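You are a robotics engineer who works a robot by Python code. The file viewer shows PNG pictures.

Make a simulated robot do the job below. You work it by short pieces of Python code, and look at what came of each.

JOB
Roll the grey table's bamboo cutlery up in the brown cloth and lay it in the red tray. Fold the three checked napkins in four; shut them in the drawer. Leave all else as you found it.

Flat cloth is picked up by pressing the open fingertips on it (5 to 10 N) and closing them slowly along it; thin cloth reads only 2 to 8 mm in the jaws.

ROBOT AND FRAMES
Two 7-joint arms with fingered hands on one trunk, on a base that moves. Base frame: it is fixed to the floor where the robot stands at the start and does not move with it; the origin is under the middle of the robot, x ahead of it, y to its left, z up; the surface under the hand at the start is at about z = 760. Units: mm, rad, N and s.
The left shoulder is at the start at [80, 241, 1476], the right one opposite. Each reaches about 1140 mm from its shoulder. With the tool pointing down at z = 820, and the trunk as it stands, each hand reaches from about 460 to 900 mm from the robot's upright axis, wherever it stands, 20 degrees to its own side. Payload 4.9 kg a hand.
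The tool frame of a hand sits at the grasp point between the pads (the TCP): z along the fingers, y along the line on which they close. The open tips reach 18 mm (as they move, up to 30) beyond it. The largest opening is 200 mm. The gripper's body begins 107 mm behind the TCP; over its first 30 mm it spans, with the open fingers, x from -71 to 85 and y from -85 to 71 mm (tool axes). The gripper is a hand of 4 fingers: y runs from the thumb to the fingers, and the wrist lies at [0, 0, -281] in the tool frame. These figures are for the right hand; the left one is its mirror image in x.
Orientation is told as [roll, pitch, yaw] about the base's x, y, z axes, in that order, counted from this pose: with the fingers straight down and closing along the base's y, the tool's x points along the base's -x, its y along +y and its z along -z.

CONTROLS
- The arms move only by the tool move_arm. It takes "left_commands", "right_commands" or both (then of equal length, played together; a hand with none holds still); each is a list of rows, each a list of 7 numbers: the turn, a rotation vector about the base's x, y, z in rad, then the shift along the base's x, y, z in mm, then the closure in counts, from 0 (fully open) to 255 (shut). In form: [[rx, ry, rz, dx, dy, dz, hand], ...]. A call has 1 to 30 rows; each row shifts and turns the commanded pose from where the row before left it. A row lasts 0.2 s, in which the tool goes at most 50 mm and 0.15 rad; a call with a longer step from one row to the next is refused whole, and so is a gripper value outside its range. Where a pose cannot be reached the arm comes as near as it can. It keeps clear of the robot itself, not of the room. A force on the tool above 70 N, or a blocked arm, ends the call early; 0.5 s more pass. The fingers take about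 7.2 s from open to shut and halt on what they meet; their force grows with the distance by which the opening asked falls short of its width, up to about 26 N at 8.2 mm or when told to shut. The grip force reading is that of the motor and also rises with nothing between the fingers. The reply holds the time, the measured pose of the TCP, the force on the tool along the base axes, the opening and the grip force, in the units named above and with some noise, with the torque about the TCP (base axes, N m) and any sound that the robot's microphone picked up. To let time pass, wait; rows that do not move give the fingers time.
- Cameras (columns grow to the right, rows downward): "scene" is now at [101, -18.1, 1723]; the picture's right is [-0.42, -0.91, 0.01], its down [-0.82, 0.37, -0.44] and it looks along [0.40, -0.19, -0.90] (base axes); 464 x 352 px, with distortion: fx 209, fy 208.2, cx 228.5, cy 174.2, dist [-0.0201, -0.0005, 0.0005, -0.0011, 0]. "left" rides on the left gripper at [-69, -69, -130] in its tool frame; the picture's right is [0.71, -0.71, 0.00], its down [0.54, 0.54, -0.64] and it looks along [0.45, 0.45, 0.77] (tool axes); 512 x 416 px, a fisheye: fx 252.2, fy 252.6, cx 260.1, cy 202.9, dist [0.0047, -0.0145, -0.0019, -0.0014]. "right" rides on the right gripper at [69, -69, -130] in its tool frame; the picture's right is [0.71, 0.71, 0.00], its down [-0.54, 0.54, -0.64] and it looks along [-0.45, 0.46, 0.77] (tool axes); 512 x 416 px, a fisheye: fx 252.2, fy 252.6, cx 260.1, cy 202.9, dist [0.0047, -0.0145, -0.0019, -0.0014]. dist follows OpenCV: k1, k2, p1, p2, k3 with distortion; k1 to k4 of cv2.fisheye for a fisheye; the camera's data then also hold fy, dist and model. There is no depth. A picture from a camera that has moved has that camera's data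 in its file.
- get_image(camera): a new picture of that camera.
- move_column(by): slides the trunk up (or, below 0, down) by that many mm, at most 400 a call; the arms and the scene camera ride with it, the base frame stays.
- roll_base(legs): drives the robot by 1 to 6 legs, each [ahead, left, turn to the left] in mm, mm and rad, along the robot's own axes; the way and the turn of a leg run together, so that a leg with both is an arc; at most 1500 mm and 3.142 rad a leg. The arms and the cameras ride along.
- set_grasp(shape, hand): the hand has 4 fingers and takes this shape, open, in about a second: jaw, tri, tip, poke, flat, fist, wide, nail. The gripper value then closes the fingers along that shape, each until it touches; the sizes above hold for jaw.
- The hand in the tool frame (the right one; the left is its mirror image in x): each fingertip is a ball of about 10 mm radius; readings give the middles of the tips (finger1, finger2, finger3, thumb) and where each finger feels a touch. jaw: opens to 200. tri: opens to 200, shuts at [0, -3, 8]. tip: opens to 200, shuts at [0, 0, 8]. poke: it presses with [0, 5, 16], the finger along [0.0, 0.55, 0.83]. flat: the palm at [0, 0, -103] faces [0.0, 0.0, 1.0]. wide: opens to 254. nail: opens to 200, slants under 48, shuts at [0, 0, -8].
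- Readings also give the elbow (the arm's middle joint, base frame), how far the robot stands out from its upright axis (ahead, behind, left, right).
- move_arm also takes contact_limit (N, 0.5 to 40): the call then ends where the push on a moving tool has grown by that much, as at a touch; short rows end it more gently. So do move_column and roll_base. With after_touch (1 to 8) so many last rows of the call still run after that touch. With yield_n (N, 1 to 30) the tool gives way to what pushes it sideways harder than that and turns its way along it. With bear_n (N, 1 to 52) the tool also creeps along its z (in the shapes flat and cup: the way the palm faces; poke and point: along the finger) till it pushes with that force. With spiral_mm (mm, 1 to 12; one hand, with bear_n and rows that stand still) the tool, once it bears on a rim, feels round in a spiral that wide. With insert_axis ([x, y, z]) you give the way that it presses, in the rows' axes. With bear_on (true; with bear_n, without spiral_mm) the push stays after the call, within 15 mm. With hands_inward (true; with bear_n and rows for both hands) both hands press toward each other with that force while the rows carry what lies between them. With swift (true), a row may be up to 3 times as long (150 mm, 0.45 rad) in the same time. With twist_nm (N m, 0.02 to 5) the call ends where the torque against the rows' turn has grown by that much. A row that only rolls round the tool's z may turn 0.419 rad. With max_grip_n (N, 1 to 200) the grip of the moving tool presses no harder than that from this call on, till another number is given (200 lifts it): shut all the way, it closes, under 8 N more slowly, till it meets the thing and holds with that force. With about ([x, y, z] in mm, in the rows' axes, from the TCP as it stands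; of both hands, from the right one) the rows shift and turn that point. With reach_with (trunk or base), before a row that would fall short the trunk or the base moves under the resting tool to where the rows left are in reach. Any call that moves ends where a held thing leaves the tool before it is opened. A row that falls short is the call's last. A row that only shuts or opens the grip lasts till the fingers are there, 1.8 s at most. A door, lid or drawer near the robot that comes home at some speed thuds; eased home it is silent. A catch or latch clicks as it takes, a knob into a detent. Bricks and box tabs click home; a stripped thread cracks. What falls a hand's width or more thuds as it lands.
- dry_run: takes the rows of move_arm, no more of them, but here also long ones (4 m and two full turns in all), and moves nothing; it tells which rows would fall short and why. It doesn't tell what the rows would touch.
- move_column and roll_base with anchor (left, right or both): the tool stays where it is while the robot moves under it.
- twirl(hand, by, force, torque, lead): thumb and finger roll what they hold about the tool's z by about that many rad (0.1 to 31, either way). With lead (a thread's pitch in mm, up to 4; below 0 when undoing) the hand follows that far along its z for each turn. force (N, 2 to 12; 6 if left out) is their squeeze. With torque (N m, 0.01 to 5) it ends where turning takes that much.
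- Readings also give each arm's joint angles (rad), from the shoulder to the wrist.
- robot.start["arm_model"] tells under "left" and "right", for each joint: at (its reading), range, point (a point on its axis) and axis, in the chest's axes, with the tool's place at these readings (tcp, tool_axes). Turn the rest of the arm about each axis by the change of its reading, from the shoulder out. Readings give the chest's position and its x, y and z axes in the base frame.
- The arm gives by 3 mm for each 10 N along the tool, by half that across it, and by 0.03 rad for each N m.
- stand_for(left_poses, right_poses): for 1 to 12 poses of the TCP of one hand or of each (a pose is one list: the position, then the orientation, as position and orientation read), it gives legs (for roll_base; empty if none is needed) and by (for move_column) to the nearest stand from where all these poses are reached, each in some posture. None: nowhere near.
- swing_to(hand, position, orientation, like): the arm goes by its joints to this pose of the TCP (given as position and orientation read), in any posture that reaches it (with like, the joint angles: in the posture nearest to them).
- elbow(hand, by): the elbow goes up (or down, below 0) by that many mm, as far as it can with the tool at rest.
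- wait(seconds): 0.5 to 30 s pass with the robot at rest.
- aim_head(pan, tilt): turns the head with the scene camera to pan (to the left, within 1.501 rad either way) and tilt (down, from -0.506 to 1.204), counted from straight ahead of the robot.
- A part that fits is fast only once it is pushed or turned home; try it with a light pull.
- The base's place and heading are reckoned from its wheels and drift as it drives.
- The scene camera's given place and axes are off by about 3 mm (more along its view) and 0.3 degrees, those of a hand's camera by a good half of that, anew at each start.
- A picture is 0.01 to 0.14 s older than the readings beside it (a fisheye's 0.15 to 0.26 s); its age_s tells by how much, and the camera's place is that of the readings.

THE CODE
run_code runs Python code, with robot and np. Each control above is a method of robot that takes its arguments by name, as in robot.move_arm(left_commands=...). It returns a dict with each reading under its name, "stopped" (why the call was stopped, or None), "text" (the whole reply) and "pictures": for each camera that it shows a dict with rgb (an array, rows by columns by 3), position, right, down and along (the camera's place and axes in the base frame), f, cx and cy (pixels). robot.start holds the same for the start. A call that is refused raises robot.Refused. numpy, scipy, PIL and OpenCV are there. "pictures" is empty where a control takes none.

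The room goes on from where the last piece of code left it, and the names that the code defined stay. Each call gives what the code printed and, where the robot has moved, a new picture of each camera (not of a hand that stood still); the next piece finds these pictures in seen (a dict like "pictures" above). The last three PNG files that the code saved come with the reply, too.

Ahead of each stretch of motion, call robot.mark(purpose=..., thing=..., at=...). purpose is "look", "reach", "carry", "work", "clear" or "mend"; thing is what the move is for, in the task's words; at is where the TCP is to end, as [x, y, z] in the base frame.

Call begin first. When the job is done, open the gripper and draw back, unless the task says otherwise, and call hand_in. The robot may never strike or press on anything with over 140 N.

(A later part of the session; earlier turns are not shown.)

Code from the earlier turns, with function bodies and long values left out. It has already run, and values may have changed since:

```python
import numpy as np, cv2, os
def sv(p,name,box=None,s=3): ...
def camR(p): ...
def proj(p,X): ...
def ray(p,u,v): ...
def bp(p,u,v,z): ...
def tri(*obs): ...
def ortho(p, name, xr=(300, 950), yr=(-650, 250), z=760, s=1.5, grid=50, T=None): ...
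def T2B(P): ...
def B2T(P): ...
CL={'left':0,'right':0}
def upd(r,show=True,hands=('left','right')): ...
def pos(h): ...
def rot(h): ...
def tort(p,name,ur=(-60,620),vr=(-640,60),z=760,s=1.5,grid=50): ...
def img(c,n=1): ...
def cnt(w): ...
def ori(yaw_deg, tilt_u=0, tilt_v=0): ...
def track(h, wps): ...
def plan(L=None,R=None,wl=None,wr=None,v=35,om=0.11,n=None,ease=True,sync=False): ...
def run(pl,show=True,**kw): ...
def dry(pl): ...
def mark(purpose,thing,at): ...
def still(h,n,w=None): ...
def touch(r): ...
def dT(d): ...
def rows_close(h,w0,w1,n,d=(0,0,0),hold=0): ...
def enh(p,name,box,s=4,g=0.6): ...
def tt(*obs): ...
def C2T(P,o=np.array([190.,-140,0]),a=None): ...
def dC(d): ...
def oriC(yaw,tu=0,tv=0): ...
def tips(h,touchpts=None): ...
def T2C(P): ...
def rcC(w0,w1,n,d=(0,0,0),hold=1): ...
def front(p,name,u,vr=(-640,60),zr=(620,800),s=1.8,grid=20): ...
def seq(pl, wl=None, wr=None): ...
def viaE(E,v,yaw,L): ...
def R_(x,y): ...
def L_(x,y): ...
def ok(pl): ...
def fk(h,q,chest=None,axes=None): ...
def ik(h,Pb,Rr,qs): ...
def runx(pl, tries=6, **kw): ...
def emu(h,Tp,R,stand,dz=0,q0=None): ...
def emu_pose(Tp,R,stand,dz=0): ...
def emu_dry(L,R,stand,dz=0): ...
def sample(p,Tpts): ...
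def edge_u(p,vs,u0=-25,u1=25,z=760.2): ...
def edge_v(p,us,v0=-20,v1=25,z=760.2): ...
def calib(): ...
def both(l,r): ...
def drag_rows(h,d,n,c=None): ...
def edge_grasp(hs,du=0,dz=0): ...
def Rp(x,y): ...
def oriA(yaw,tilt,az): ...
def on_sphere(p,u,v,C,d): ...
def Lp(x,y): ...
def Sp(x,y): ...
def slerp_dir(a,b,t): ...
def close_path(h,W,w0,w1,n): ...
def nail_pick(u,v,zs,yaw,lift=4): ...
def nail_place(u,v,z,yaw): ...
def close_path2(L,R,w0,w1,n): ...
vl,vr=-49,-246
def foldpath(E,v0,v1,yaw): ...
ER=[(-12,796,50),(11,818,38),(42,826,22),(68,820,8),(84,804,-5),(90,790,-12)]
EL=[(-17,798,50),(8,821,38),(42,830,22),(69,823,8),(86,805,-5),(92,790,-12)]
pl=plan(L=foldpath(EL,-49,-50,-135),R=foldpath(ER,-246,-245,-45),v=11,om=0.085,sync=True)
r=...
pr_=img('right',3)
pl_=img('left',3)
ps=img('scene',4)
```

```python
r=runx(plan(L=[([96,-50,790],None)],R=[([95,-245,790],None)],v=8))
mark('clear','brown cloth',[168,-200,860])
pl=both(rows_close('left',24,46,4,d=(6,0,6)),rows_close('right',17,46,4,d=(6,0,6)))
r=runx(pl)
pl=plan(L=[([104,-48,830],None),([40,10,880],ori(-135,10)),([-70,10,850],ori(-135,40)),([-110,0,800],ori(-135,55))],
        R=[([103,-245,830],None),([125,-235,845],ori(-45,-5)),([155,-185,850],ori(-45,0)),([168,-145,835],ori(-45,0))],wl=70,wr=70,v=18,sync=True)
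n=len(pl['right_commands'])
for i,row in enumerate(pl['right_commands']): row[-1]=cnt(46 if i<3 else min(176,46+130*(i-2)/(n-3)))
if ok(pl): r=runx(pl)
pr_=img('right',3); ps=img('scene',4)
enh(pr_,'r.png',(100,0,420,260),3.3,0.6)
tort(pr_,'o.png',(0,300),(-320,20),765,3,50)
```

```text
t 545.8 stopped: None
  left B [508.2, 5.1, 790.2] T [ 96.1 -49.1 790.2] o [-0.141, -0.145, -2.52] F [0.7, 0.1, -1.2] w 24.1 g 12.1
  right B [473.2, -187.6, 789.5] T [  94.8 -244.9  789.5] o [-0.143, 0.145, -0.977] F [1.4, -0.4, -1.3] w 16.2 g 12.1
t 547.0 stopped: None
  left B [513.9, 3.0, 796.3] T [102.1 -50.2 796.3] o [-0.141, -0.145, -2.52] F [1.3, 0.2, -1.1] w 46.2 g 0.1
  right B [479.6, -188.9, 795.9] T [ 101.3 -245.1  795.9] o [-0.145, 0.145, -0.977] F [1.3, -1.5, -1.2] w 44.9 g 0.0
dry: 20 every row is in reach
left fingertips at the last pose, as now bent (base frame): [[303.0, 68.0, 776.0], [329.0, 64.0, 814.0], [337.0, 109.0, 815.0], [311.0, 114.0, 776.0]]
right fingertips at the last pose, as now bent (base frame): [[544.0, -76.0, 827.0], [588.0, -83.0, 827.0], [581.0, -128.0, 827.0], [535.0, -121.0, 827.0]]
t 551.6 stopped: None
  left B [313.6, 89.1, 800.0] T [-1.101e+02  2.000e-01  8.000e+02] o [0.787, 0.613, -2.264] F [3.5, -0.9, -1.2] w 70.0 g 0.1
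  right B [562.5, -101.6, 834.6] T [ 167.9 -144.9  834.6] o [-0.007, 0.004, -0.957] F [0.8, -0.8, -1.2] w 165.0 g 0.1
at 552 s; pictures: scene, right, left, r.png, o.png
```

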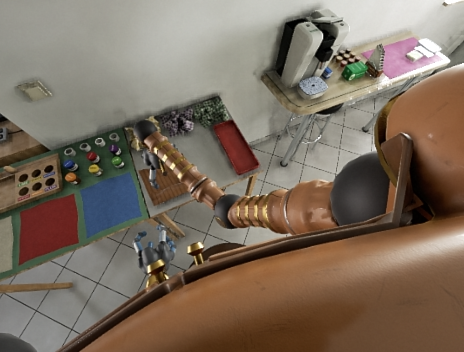

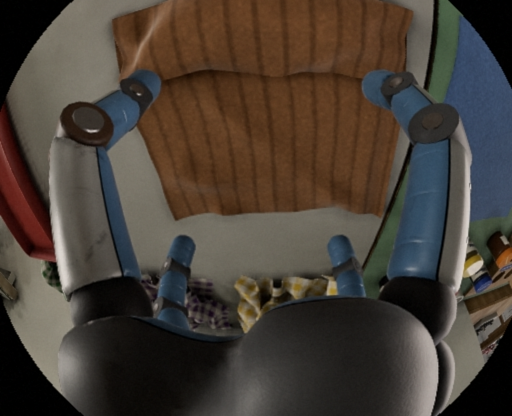

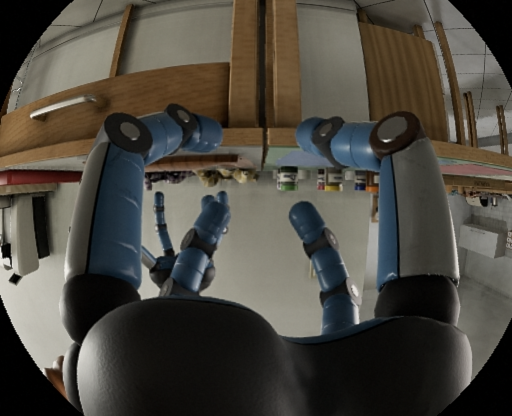

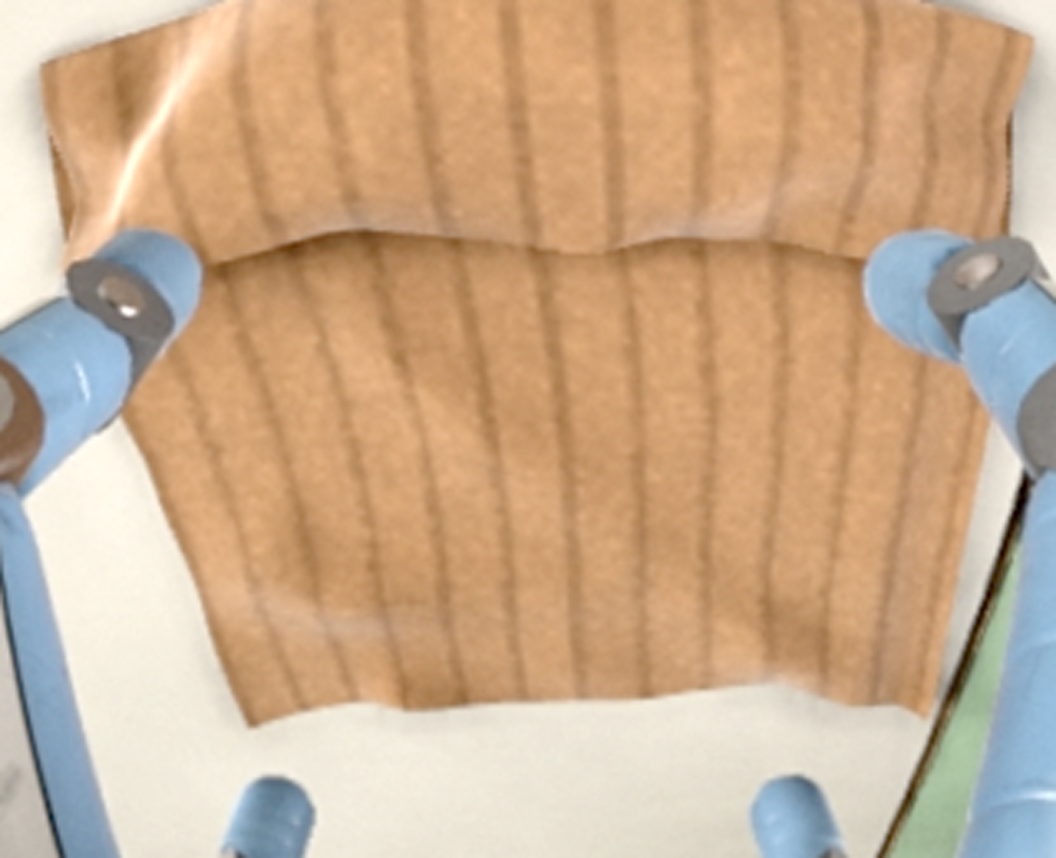

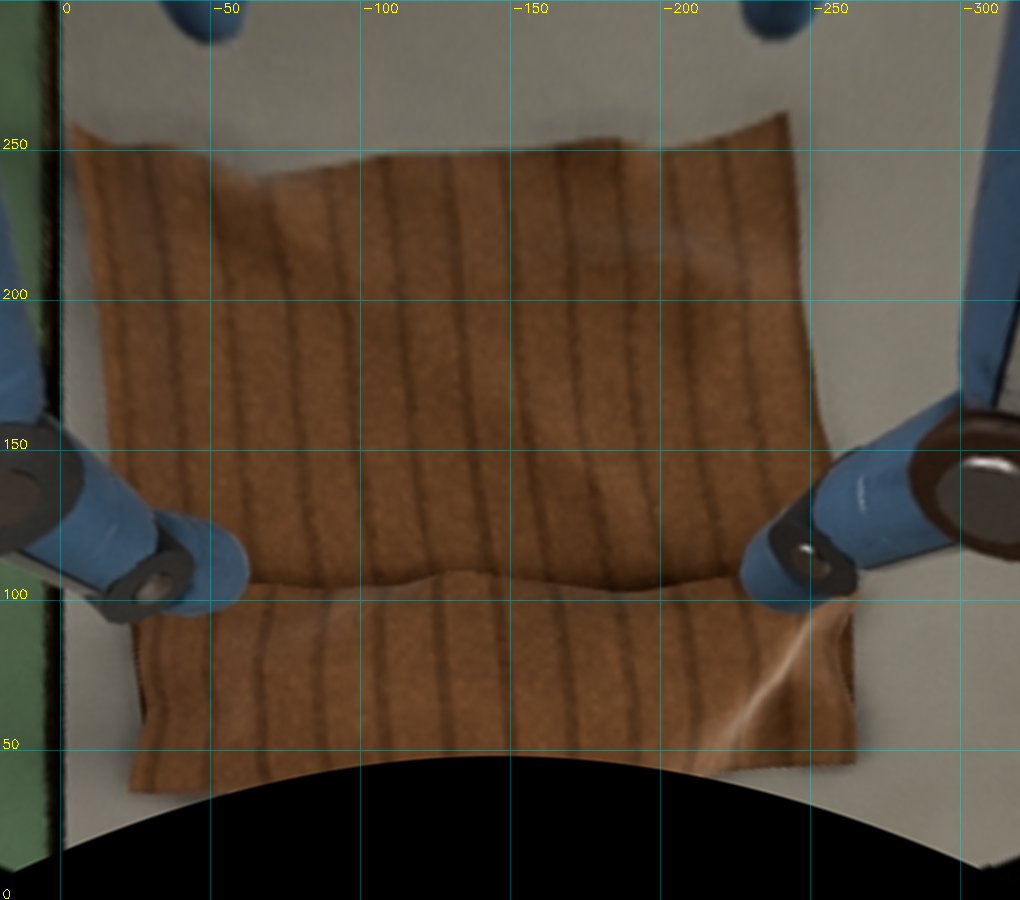

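```python
mark('work','brown cloth',[60,-180,779])
r=runx(plan(R=[([165,-145,800],None),([165,-145,782],None)],wr=165,v=14))
r=runx(still('right',3),bear_n=6)
n=28; rows=[]
ts=np.linspace(0,1,n+1); f=lambda t: t*t*(3-2*t)*0.35+t*0.65
for i in range(n):
    dth=-np.pi*(f(ts[i+1])-f(ts[i]))
    g=lambda t: min(1,t/0.25); g2=lambda t: max(0,(t-0.75)/0.25)**2
    d=dT((-25*(g2(ts[i+1])-g2(ts[i])),-38*(g(ts[i+1])-g(ts[i])),0))
    rows.append([0,0,float(dth),float(d[0]),float(d[1]),0,cnt(165)])
print(max(abs(x[2]) for x in rows)); print(robot.dry_run(right_commands=rows)['text'][:80])
r=runx({'right_commands':rows},bear_n=6)
pr_=img('right',3); ps=img('scene',4)
tort(pr_,'o.png',(-40,320),(-360,20),763,2.7,50)
tort(ps,'o2.png',(-40,320),(-360,20),763,2.7,50)
```

```text
t 553.5 stopped: None
  right B [559.7, -101.9, 781.8] T [ 165.2 -145.6  781.8] o [-0.007, 0.004, -0.957] F [0.9, 1.2, -0.2] w 162.7 g 0.1
t 554.2 stopped: None
  right B [559.6, -101.2, 779.2] T [ 165.  -145.   779.2] o [-0.002, 0.007, -0.956] F [0.6, 0.4, 6.0] w 162.7 g 0.1
0.1317345133759751
every row is in reach
right fingertips at the last pose, as now bent (base frame
t 560.3 stopped: None
  right B [530.2, -133.7, 778.7] T [ 141.6 -182.   778.7] o [0.003, 0.0, 2.197] F [3.3, -2.2, 6.0] w 164.3 g 0.1
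at 561 s; pictures: scene, right, o.png, o2.png
```

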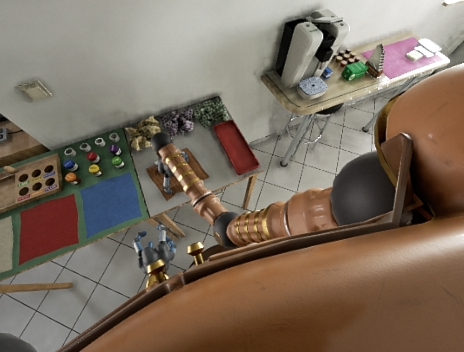

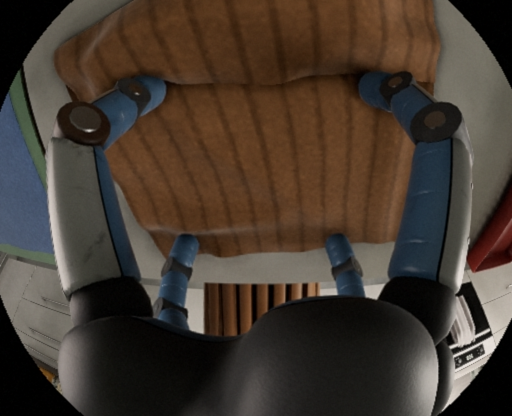

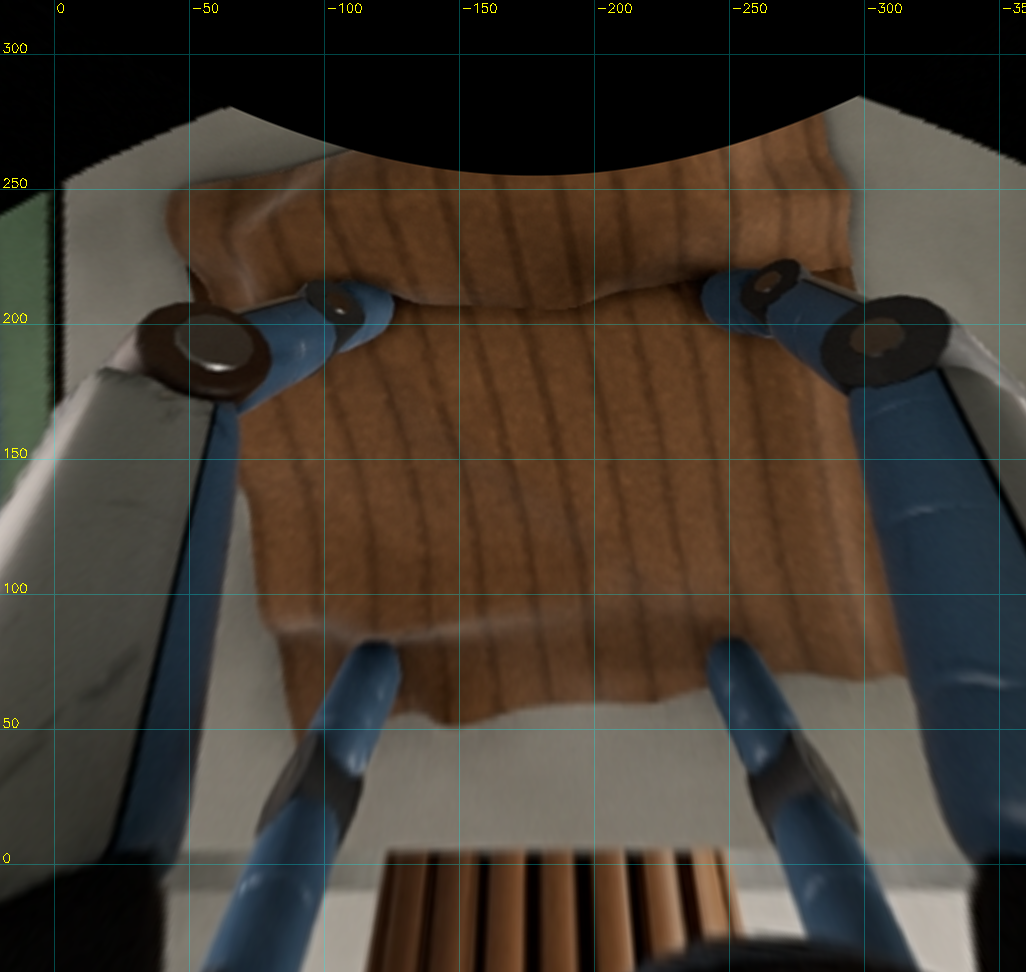

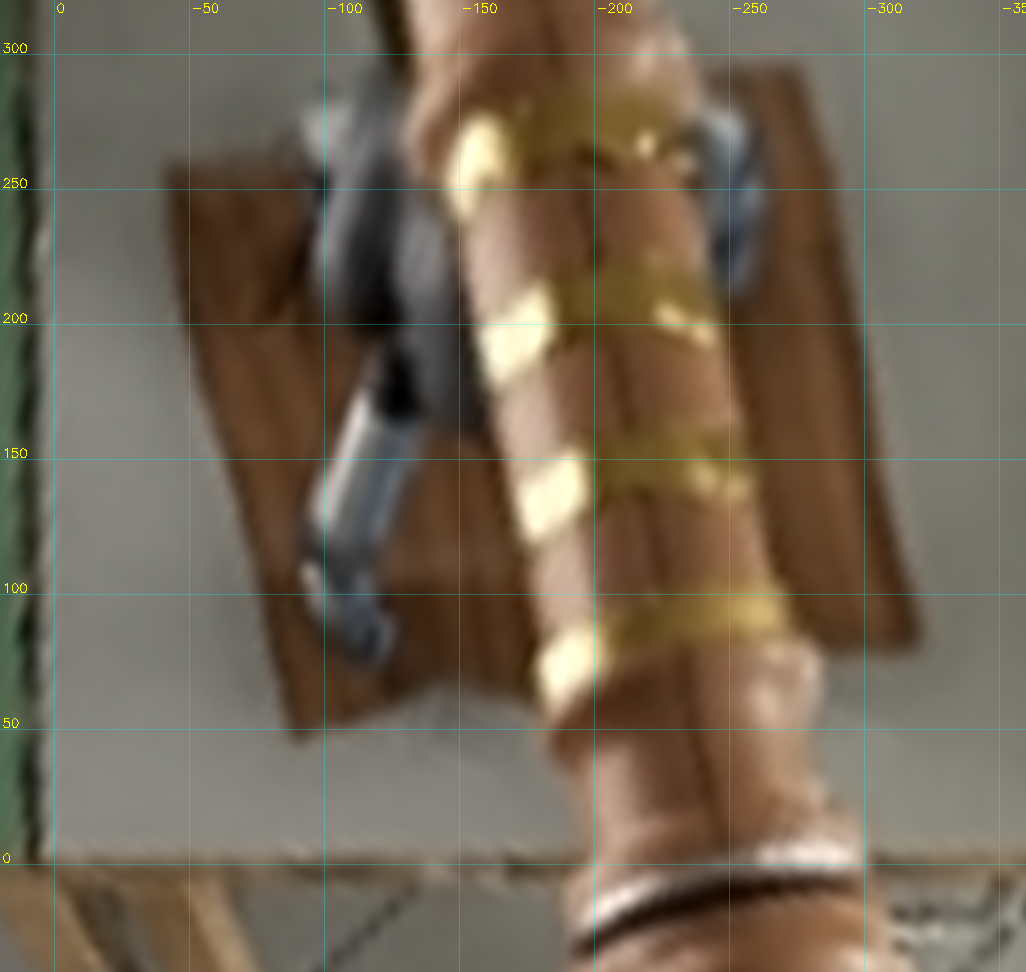

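```python
n=9; d=dT((-85/n,4/n,0))
rows=[[0,0,float(-np.radians(8.5)/5 if i<5 else 0),float(d[0]),float(d[1]),0,cnt(165)] for i in range(n)]
r=runx({'right_commands':rows},bear_n=5)
mark('reach','brown cloth long end',[-72,-280,760])
p=B2T(pos('right'))
r=runx(plan(R=[([p[0],p[1],825],None)],v=16))
ps=img('scene',4); pr_=img('right',3); pl_=img('left',3)
tort(pr_,'o.png',(-60,260),(-360,20),763,2.7,50)
tort(ps,'o2.png',(-60,260),(-360,20),763,2.7,50)
front(pl_,'f2.png',-20,(-320,20),(690,830),3,20)
```

```text
t 562.7 stopped: None
  right B [447.1, -114.8, 778.5] T [  56.5 -177.7  778.5] o [-0.005, -0.002, 2.039] F [3.8, -4.2, 5.0] w 164.0 g 0.0
t 564.4 stopped: None
  right B [445.7, -115.4, 823.4] T [  55.3 -178.6  823.4] o [-0.003, -0.002, 2.04] F [2.4, -3.5, -0.8] w 164.3 g 0.0
at 564 s; pictures: scene, right, o.png, o2.png, f2.png
```

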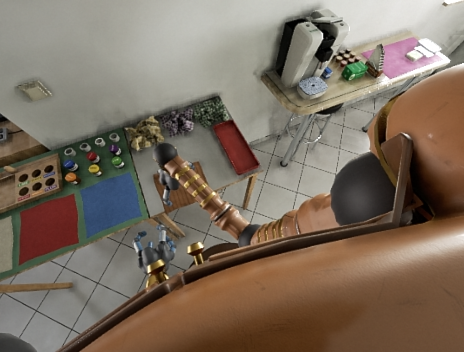

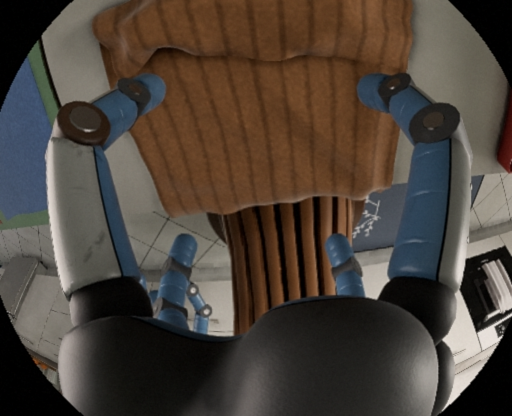

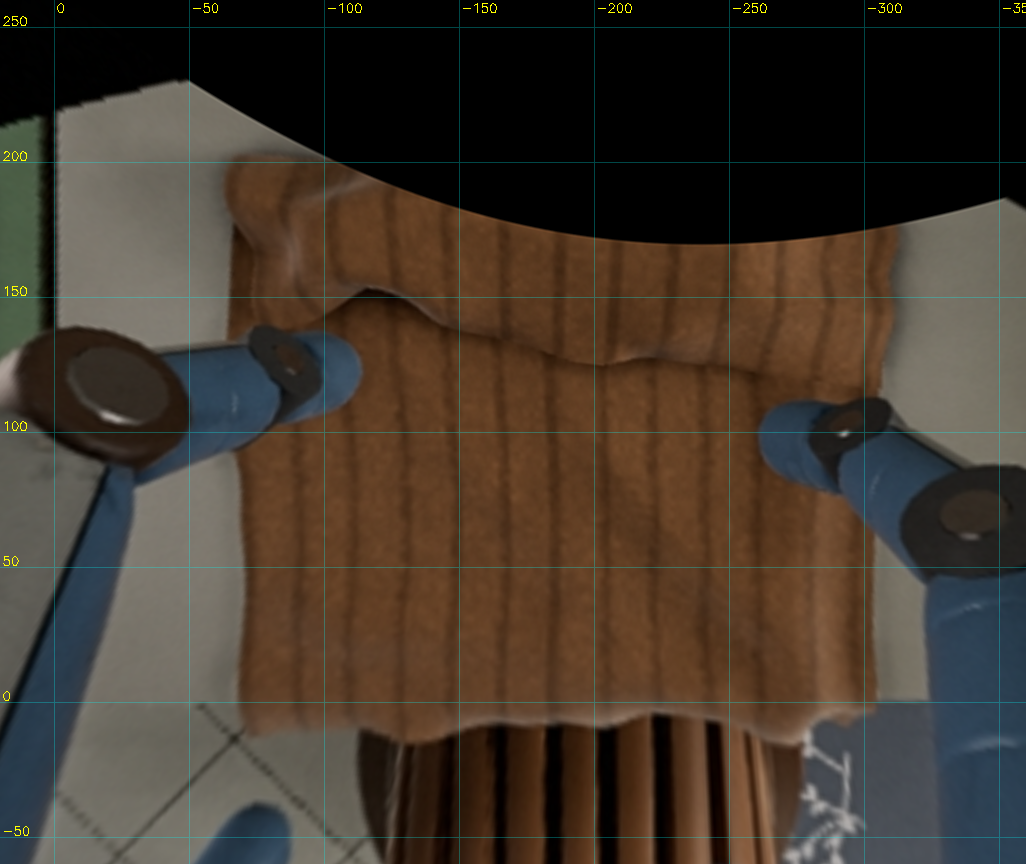

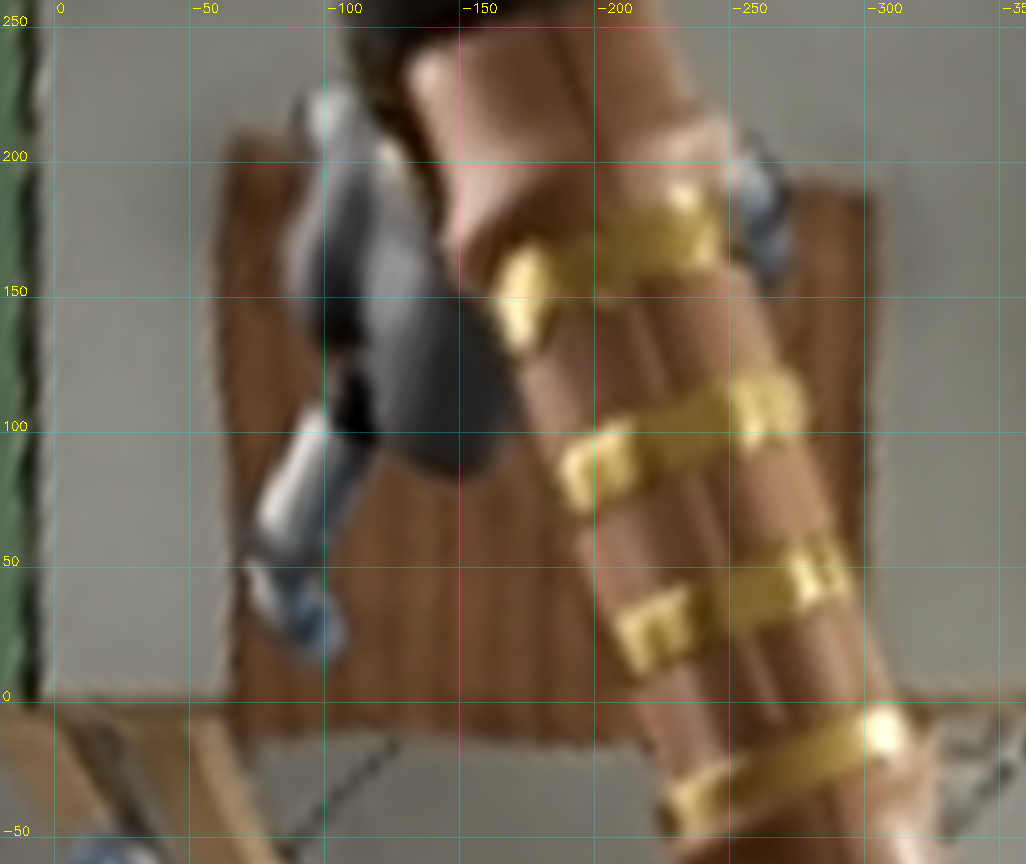

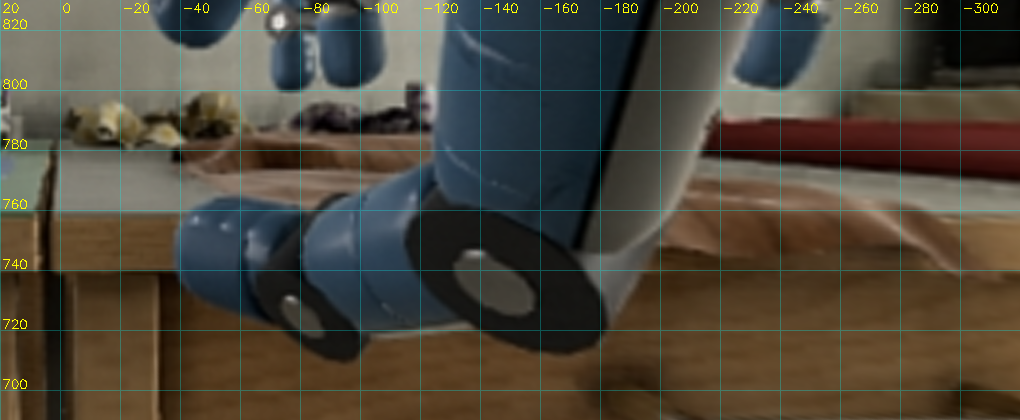

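```python
vl,vr=-88,-287
pl=plan(R=[([45,-225,855],ori(-170,6)),([10,-275,860],ori(-105,20)),([-55,-292,830],ori(-52,42)),([-70,vr,760],ori(-45,52))],
        L=[([-108,-3,798],ori(-135,55)),([-100,-25,790],ori(-135,54)),([-88,-65,775],ori(-135,53)),([-70,vl,760],ori(-135,52))],wl=78,wr=78,om=0.135,sync=True)
if ok(pl): r=runx(pl)
pr_=img('right',4); pl_=img('left',4); ps=img('scene',4)
front(pr_,'f.png',-20,(-350,-10),(690,830),3,20)
front(pl_,'f2.png',-20,(-350,-10),(690,830),3,20)
tort(ps,'o.png',(-80,240),(-350,-10),760,3,50)
```

```text
dry: 29 every row is in reach
left fingertips at the last pose, as now bent (base frame): [[319.0, -33.0, 730.0], [357.0, -40.0, 780.0], [368.0, 22.0, 780.0], [330.0, 28.0, 730.0]]
right fingertips at the last pose, as now bent (base frame): [[282.0, -131.0, 704.0], [361.0, -145.0, 806.0], [339.0, -273.0, 806.0], [260.0, -259.0, 703.0]]
t 571.2 stopped: None
  left B [337.1, -4.3, 760.1] T [-70.8 -87.8 760.1] o [0.742, 0.593, -2.293] F [2.7, -0.8, -1.3] w 77.5 g 0.1
  right B [303.5, -201.1, 759.6] T [ -70.1 -287.5  759.6] o [0.737, -0.586, -1.189] F [1.5, 0.0, 0.5] w 77.5 g 0.1
at 571 s; pictures: scene, right, left, f.png, f2.png, o.png
```

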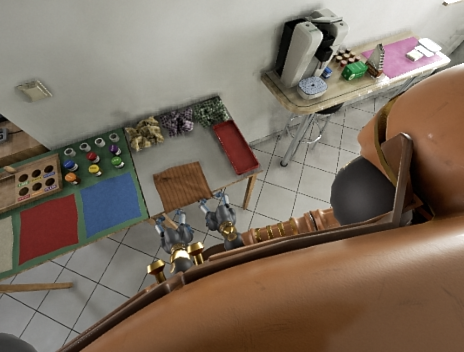

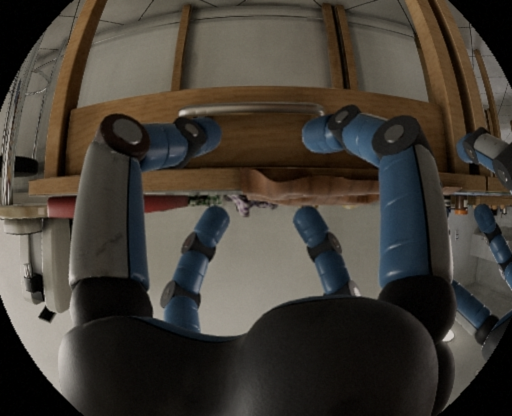

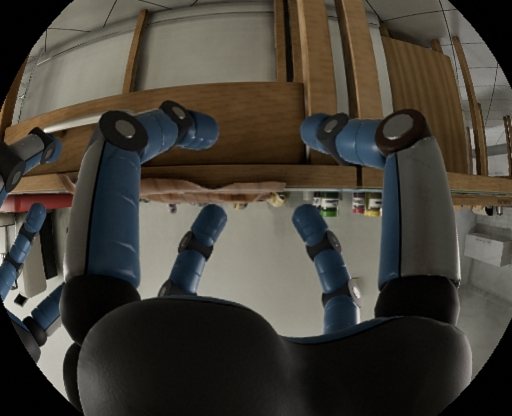

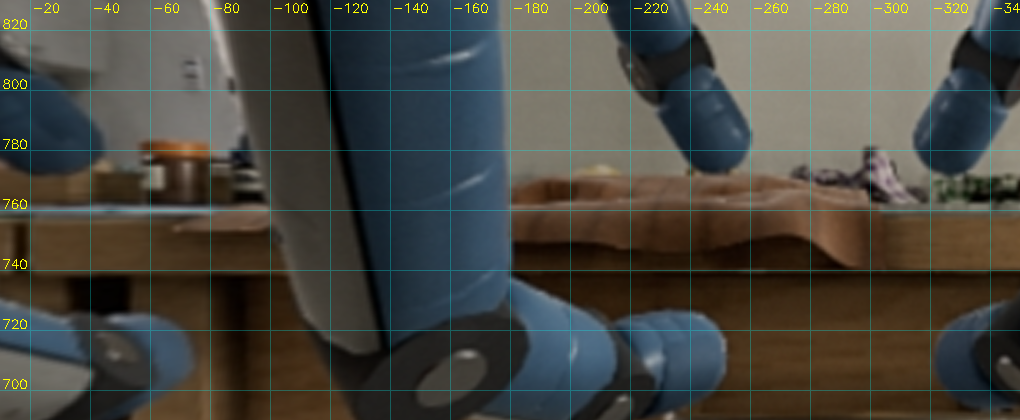

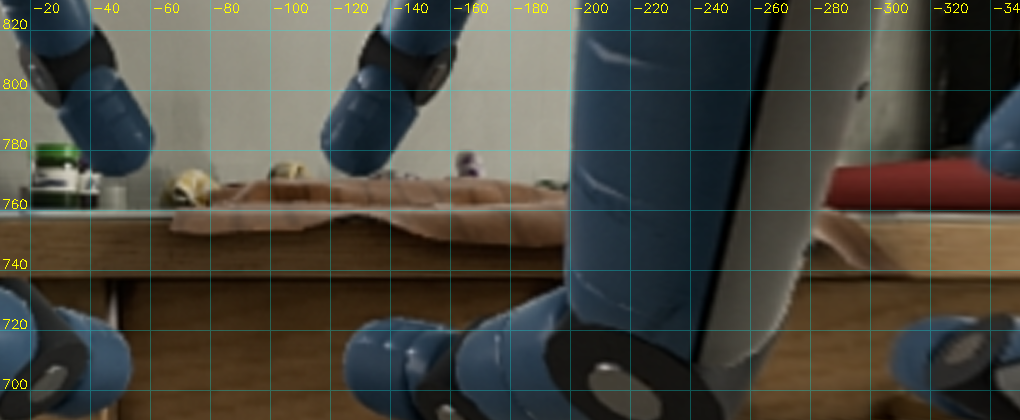

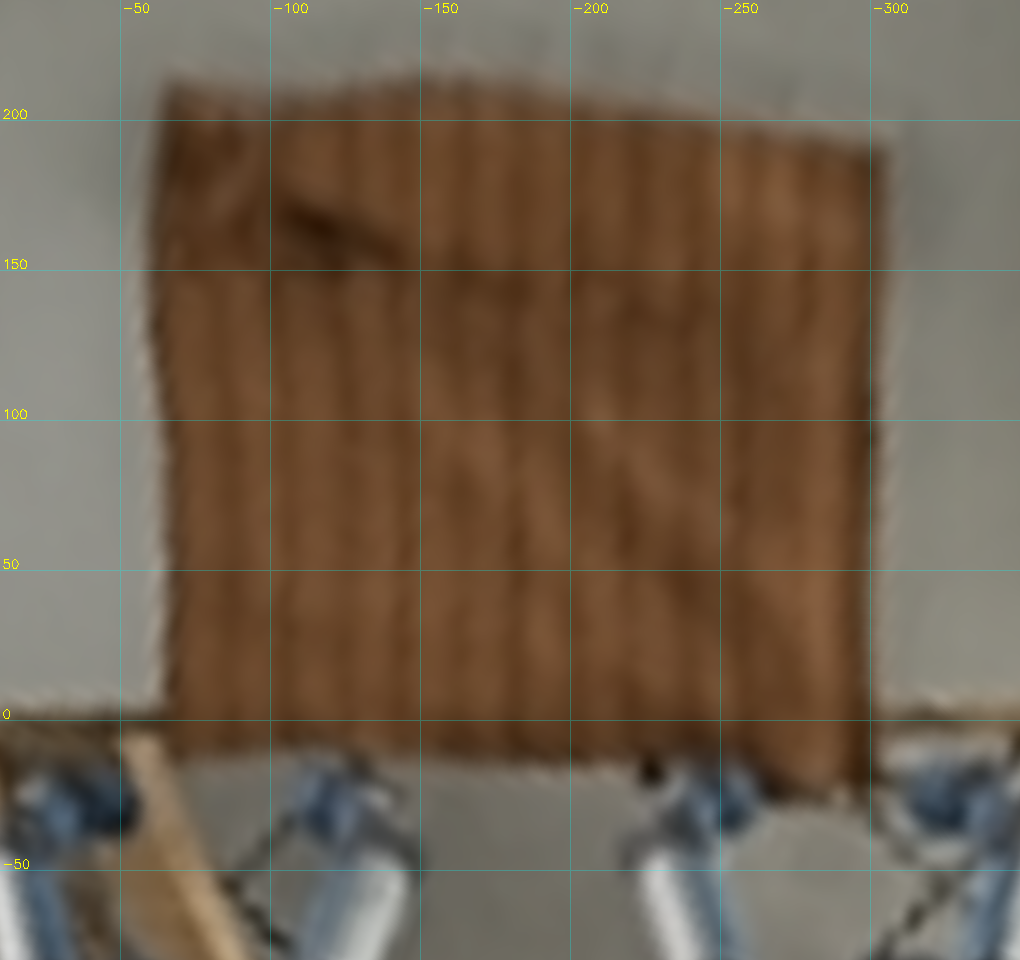

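```python
vl,vr=-88,-285
r=runx(plan(L=[([-40,vl,757],None),([8,vl,755],None)],R=[([-40,vr,757],None),([0,vr,756],None)],v=16))
r=runx(plan(L=[([8,vl,747],None)],n=3),contact_limit=5)
zl=B2T(pos('left'))[2]
r=runx(plan(L=[([-5,vl,zl-0.3],None)],n=3))
r=runx(close_path2([([-6,vl,768],None),([-15,vl,784],None)],[([-6,vr,768],None),([-16,vr,784],None)],78,30,10),max_grip_n=12)
r=runx(close_path2([([-15,vl,782],None)],[([-16,vr,782],None)],30,0,6),max_grip_n=12)
mark('work','brown cloth',[255,-283,790])
EL=[(10,820,42),(62,872,32)]; ER=[(8,818,42),(55,865,32)]
r=runx(plan(L=foldpath(EL,vl,vl-1,-135),R=foldpath(ER,vr,vr+1,-45),v=14,sync=True))
pr_=img('right',3); pl_=img('left',3); ps=img('scene',4)
enh(pr_,'r.png',(160,20,490,260),3.3,0.6)
enh(pl_,'l.png',(30,20,360,260),3.3,0.6)
```

```text
t 573.0 stopped: None
  left B [415.3, -17.9, 754.9] T [  8.5 -87.7 754.9] o [0.743, 0.593, -2.292] F [2.2, -1.1, -3.0] w 77.5 g 0.0
  right B [373.0, -210.1, 756.3] T [-1.000e-01 -2.844e+02  7.563e+02] o [0.735, -0.585, -1.189] F [0.8, -1.6, -1.4] w 77.5 g 0.1
t 574.0 stopped: None
  left B [414.6, -18.3, 748.0] T [  7.9 -88.3 748. ] o [0.745, 0.595, -2.292] F [2.5, -0.5, -1.2] w 77.5 g 0.0
t 575.0 stopped: None
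  left B [402.6, -16.1, 747.5] T [ -4.3 -88.2 747.5] o [0.747, 0.595, -2.292] F [4.7, -2.1, 2.1] w 77.5 g 0.0
t 577.5 stopped: None
  left B [391.7, -14.2, 783.3] T [-15.4 -88.2 783.3] o [0.737, 0.592, -2.297] F [2.8, -1.8, -0.7] w 31.7 g 10.4
  right B [357.3, -207.7, 784.0] T [ -15.9 -284.7  784. ] o [0.735, -0.585, -1.189] F [0.7, -1.0, -1.8] w 28.1 g 4.2
t 585.0 stopped: None
  left B [391.6, -13.9, 782.5] T [-15.5 -87.9 782.5] o [0.735, 0.592, -2.299] F [0.0, -1.1, -0.4] w 0.0 g 12.0
  right B [357.8, -207.4, 782.3] T [ -15.5 -284.3  782.3] o [0.735, -0.585, -1.189] F [0.6, -0.8, -2.4] w 18.2 g 12.2
t 588.1 stopped: None
  left B [464.4, -27.4, 878.4] T [ 58.5 -88.6 878.4] o [0.414, 0.386, -2.452] F [2.9, 0.8, -3.3] w 0.0 g 3.0
  right B [422.6, -218.6, 871.7] T [  50.3 -284.2  871.7] o [0.419, -0.384, -1.037] F [1.1, -0.6, -1.7] w 18.2 g 11.3
at 588 s; pictures: scene, right, left, r.png, l.png
```

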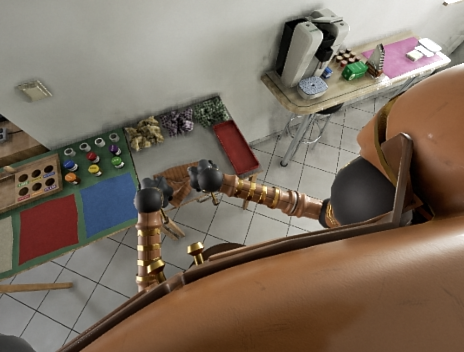

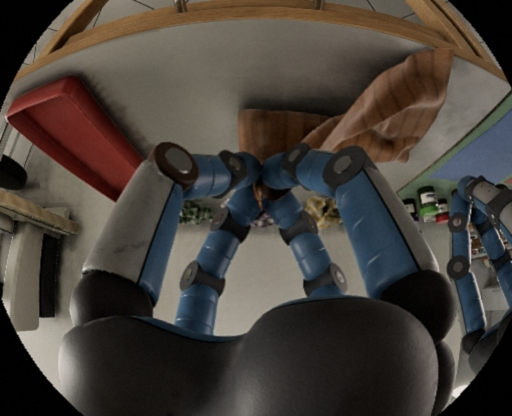

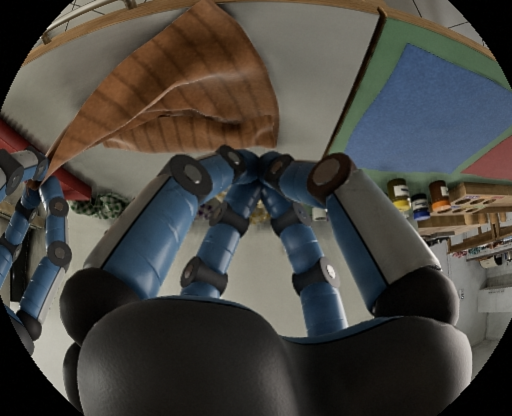

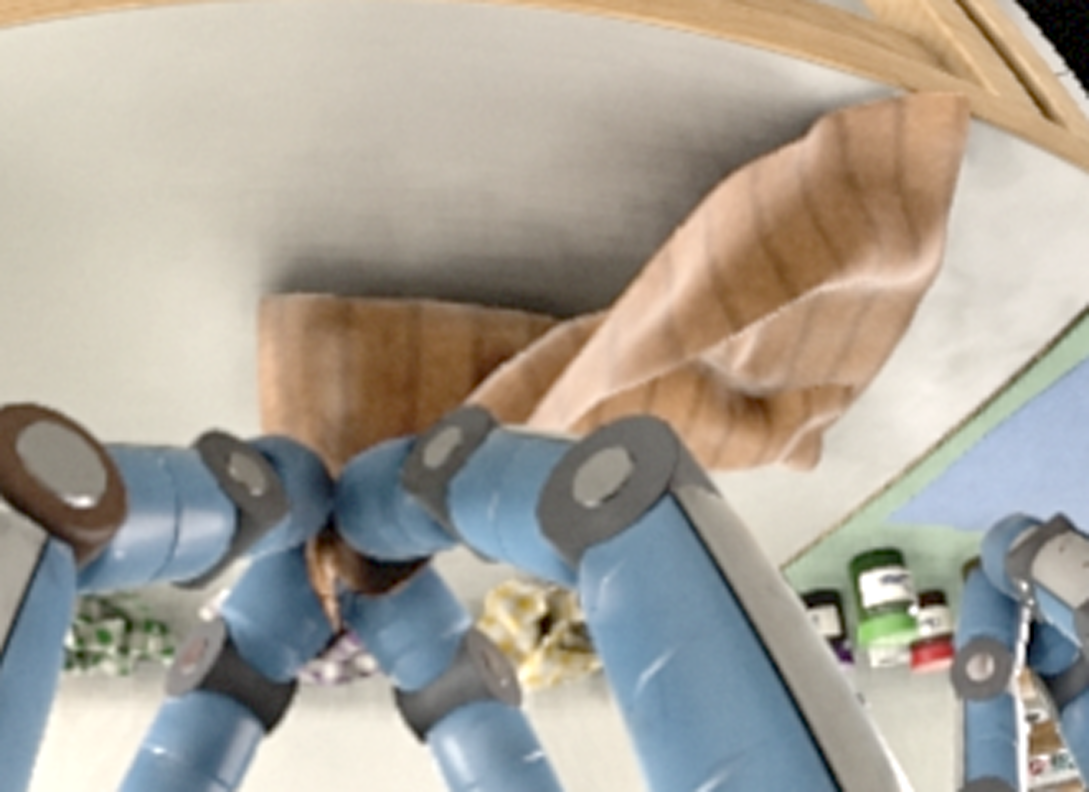

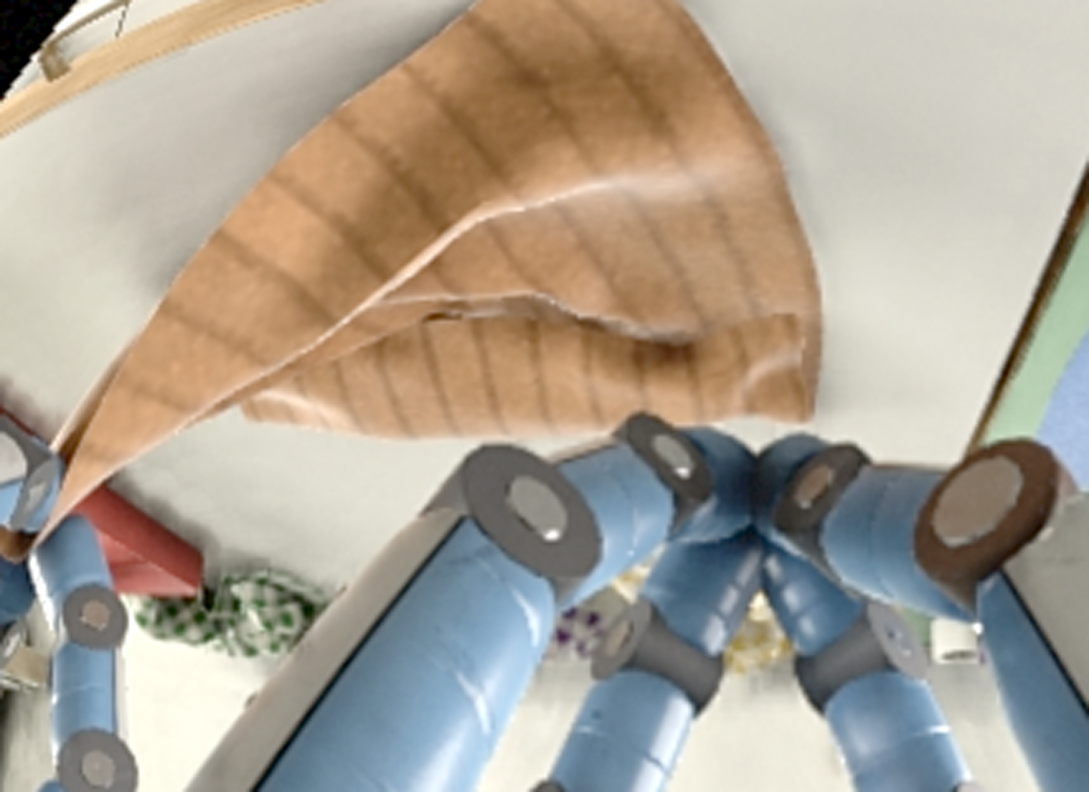

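```python
pr_=img('right',4); pl_=img('left',4); ps=img('scene',6)
tort(pl_,'o.png',(-40,230),(-330,-20),763,3.2,50)
tort(pr_,'o2.png',(-40,230),(-330,-20),763,3.2,50)
print(tt((pl_,208,1),(pr_,452.4,49.7)))
```

```text
(array([ -11.6, -123.6,  766. ]), array([0.2, 0.2]))
at 588 s; pictures: o.png, o2.png
```

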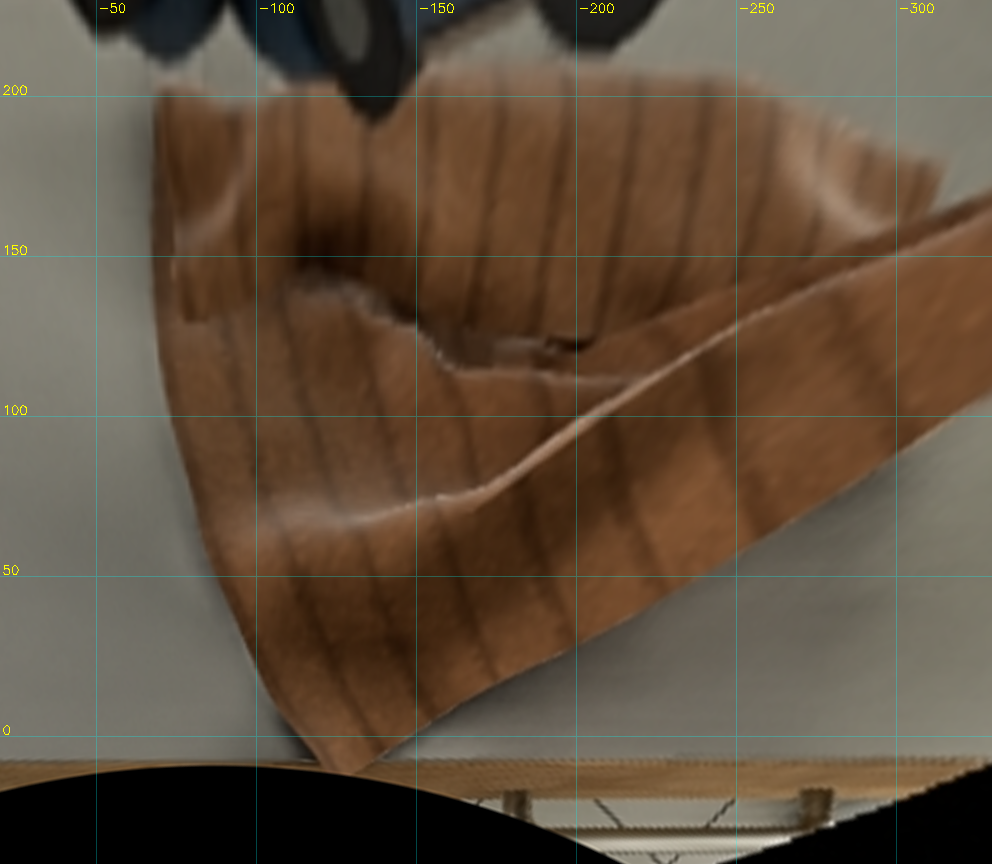

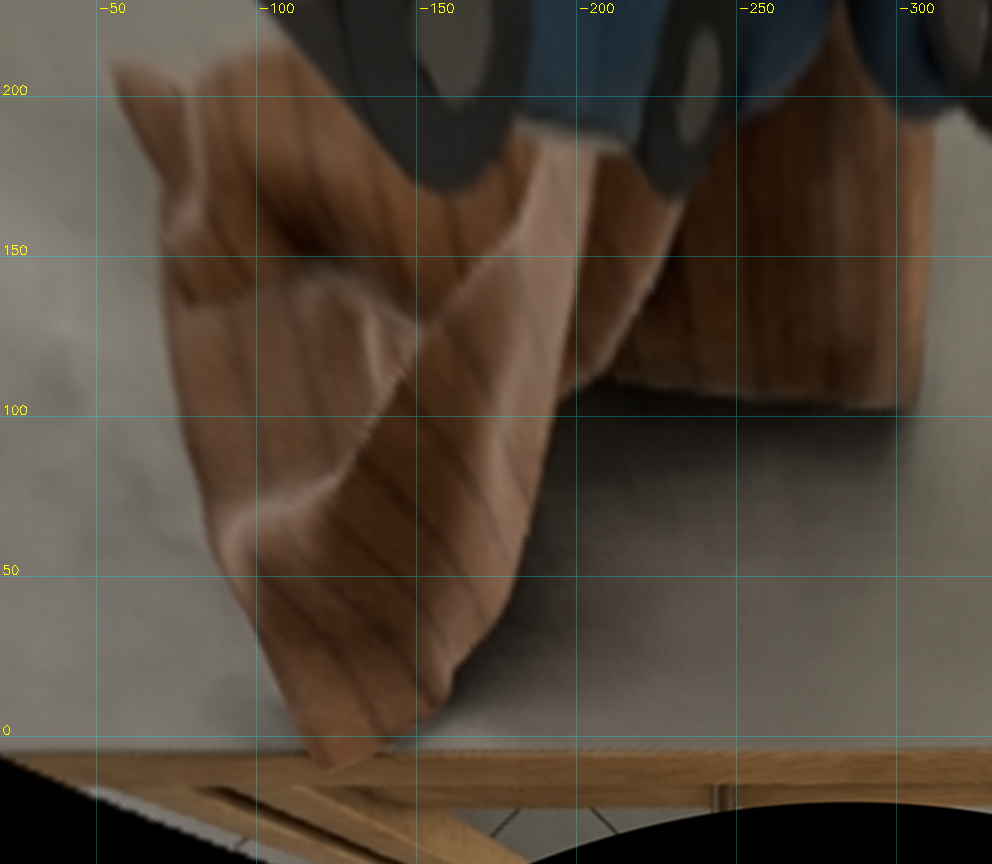

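```python
ps=img('scene',4); pl_=img('left',2); pr_=img('right',2)
enh(ps,'a.png',(60,20,400,330),3,0.7)
enh(pl_,'b.png',(0,0,512,416),2,0.7)
enh(pr_,'c.png',(0,0,512,416),2,0.7)
print(pos('left'),pos('right'))
```

```text
[464.4 -27.4 878.4] [ 422.6 -218.6  871.7]
at 588 s; pictures: a.png, b.png, c.png
```

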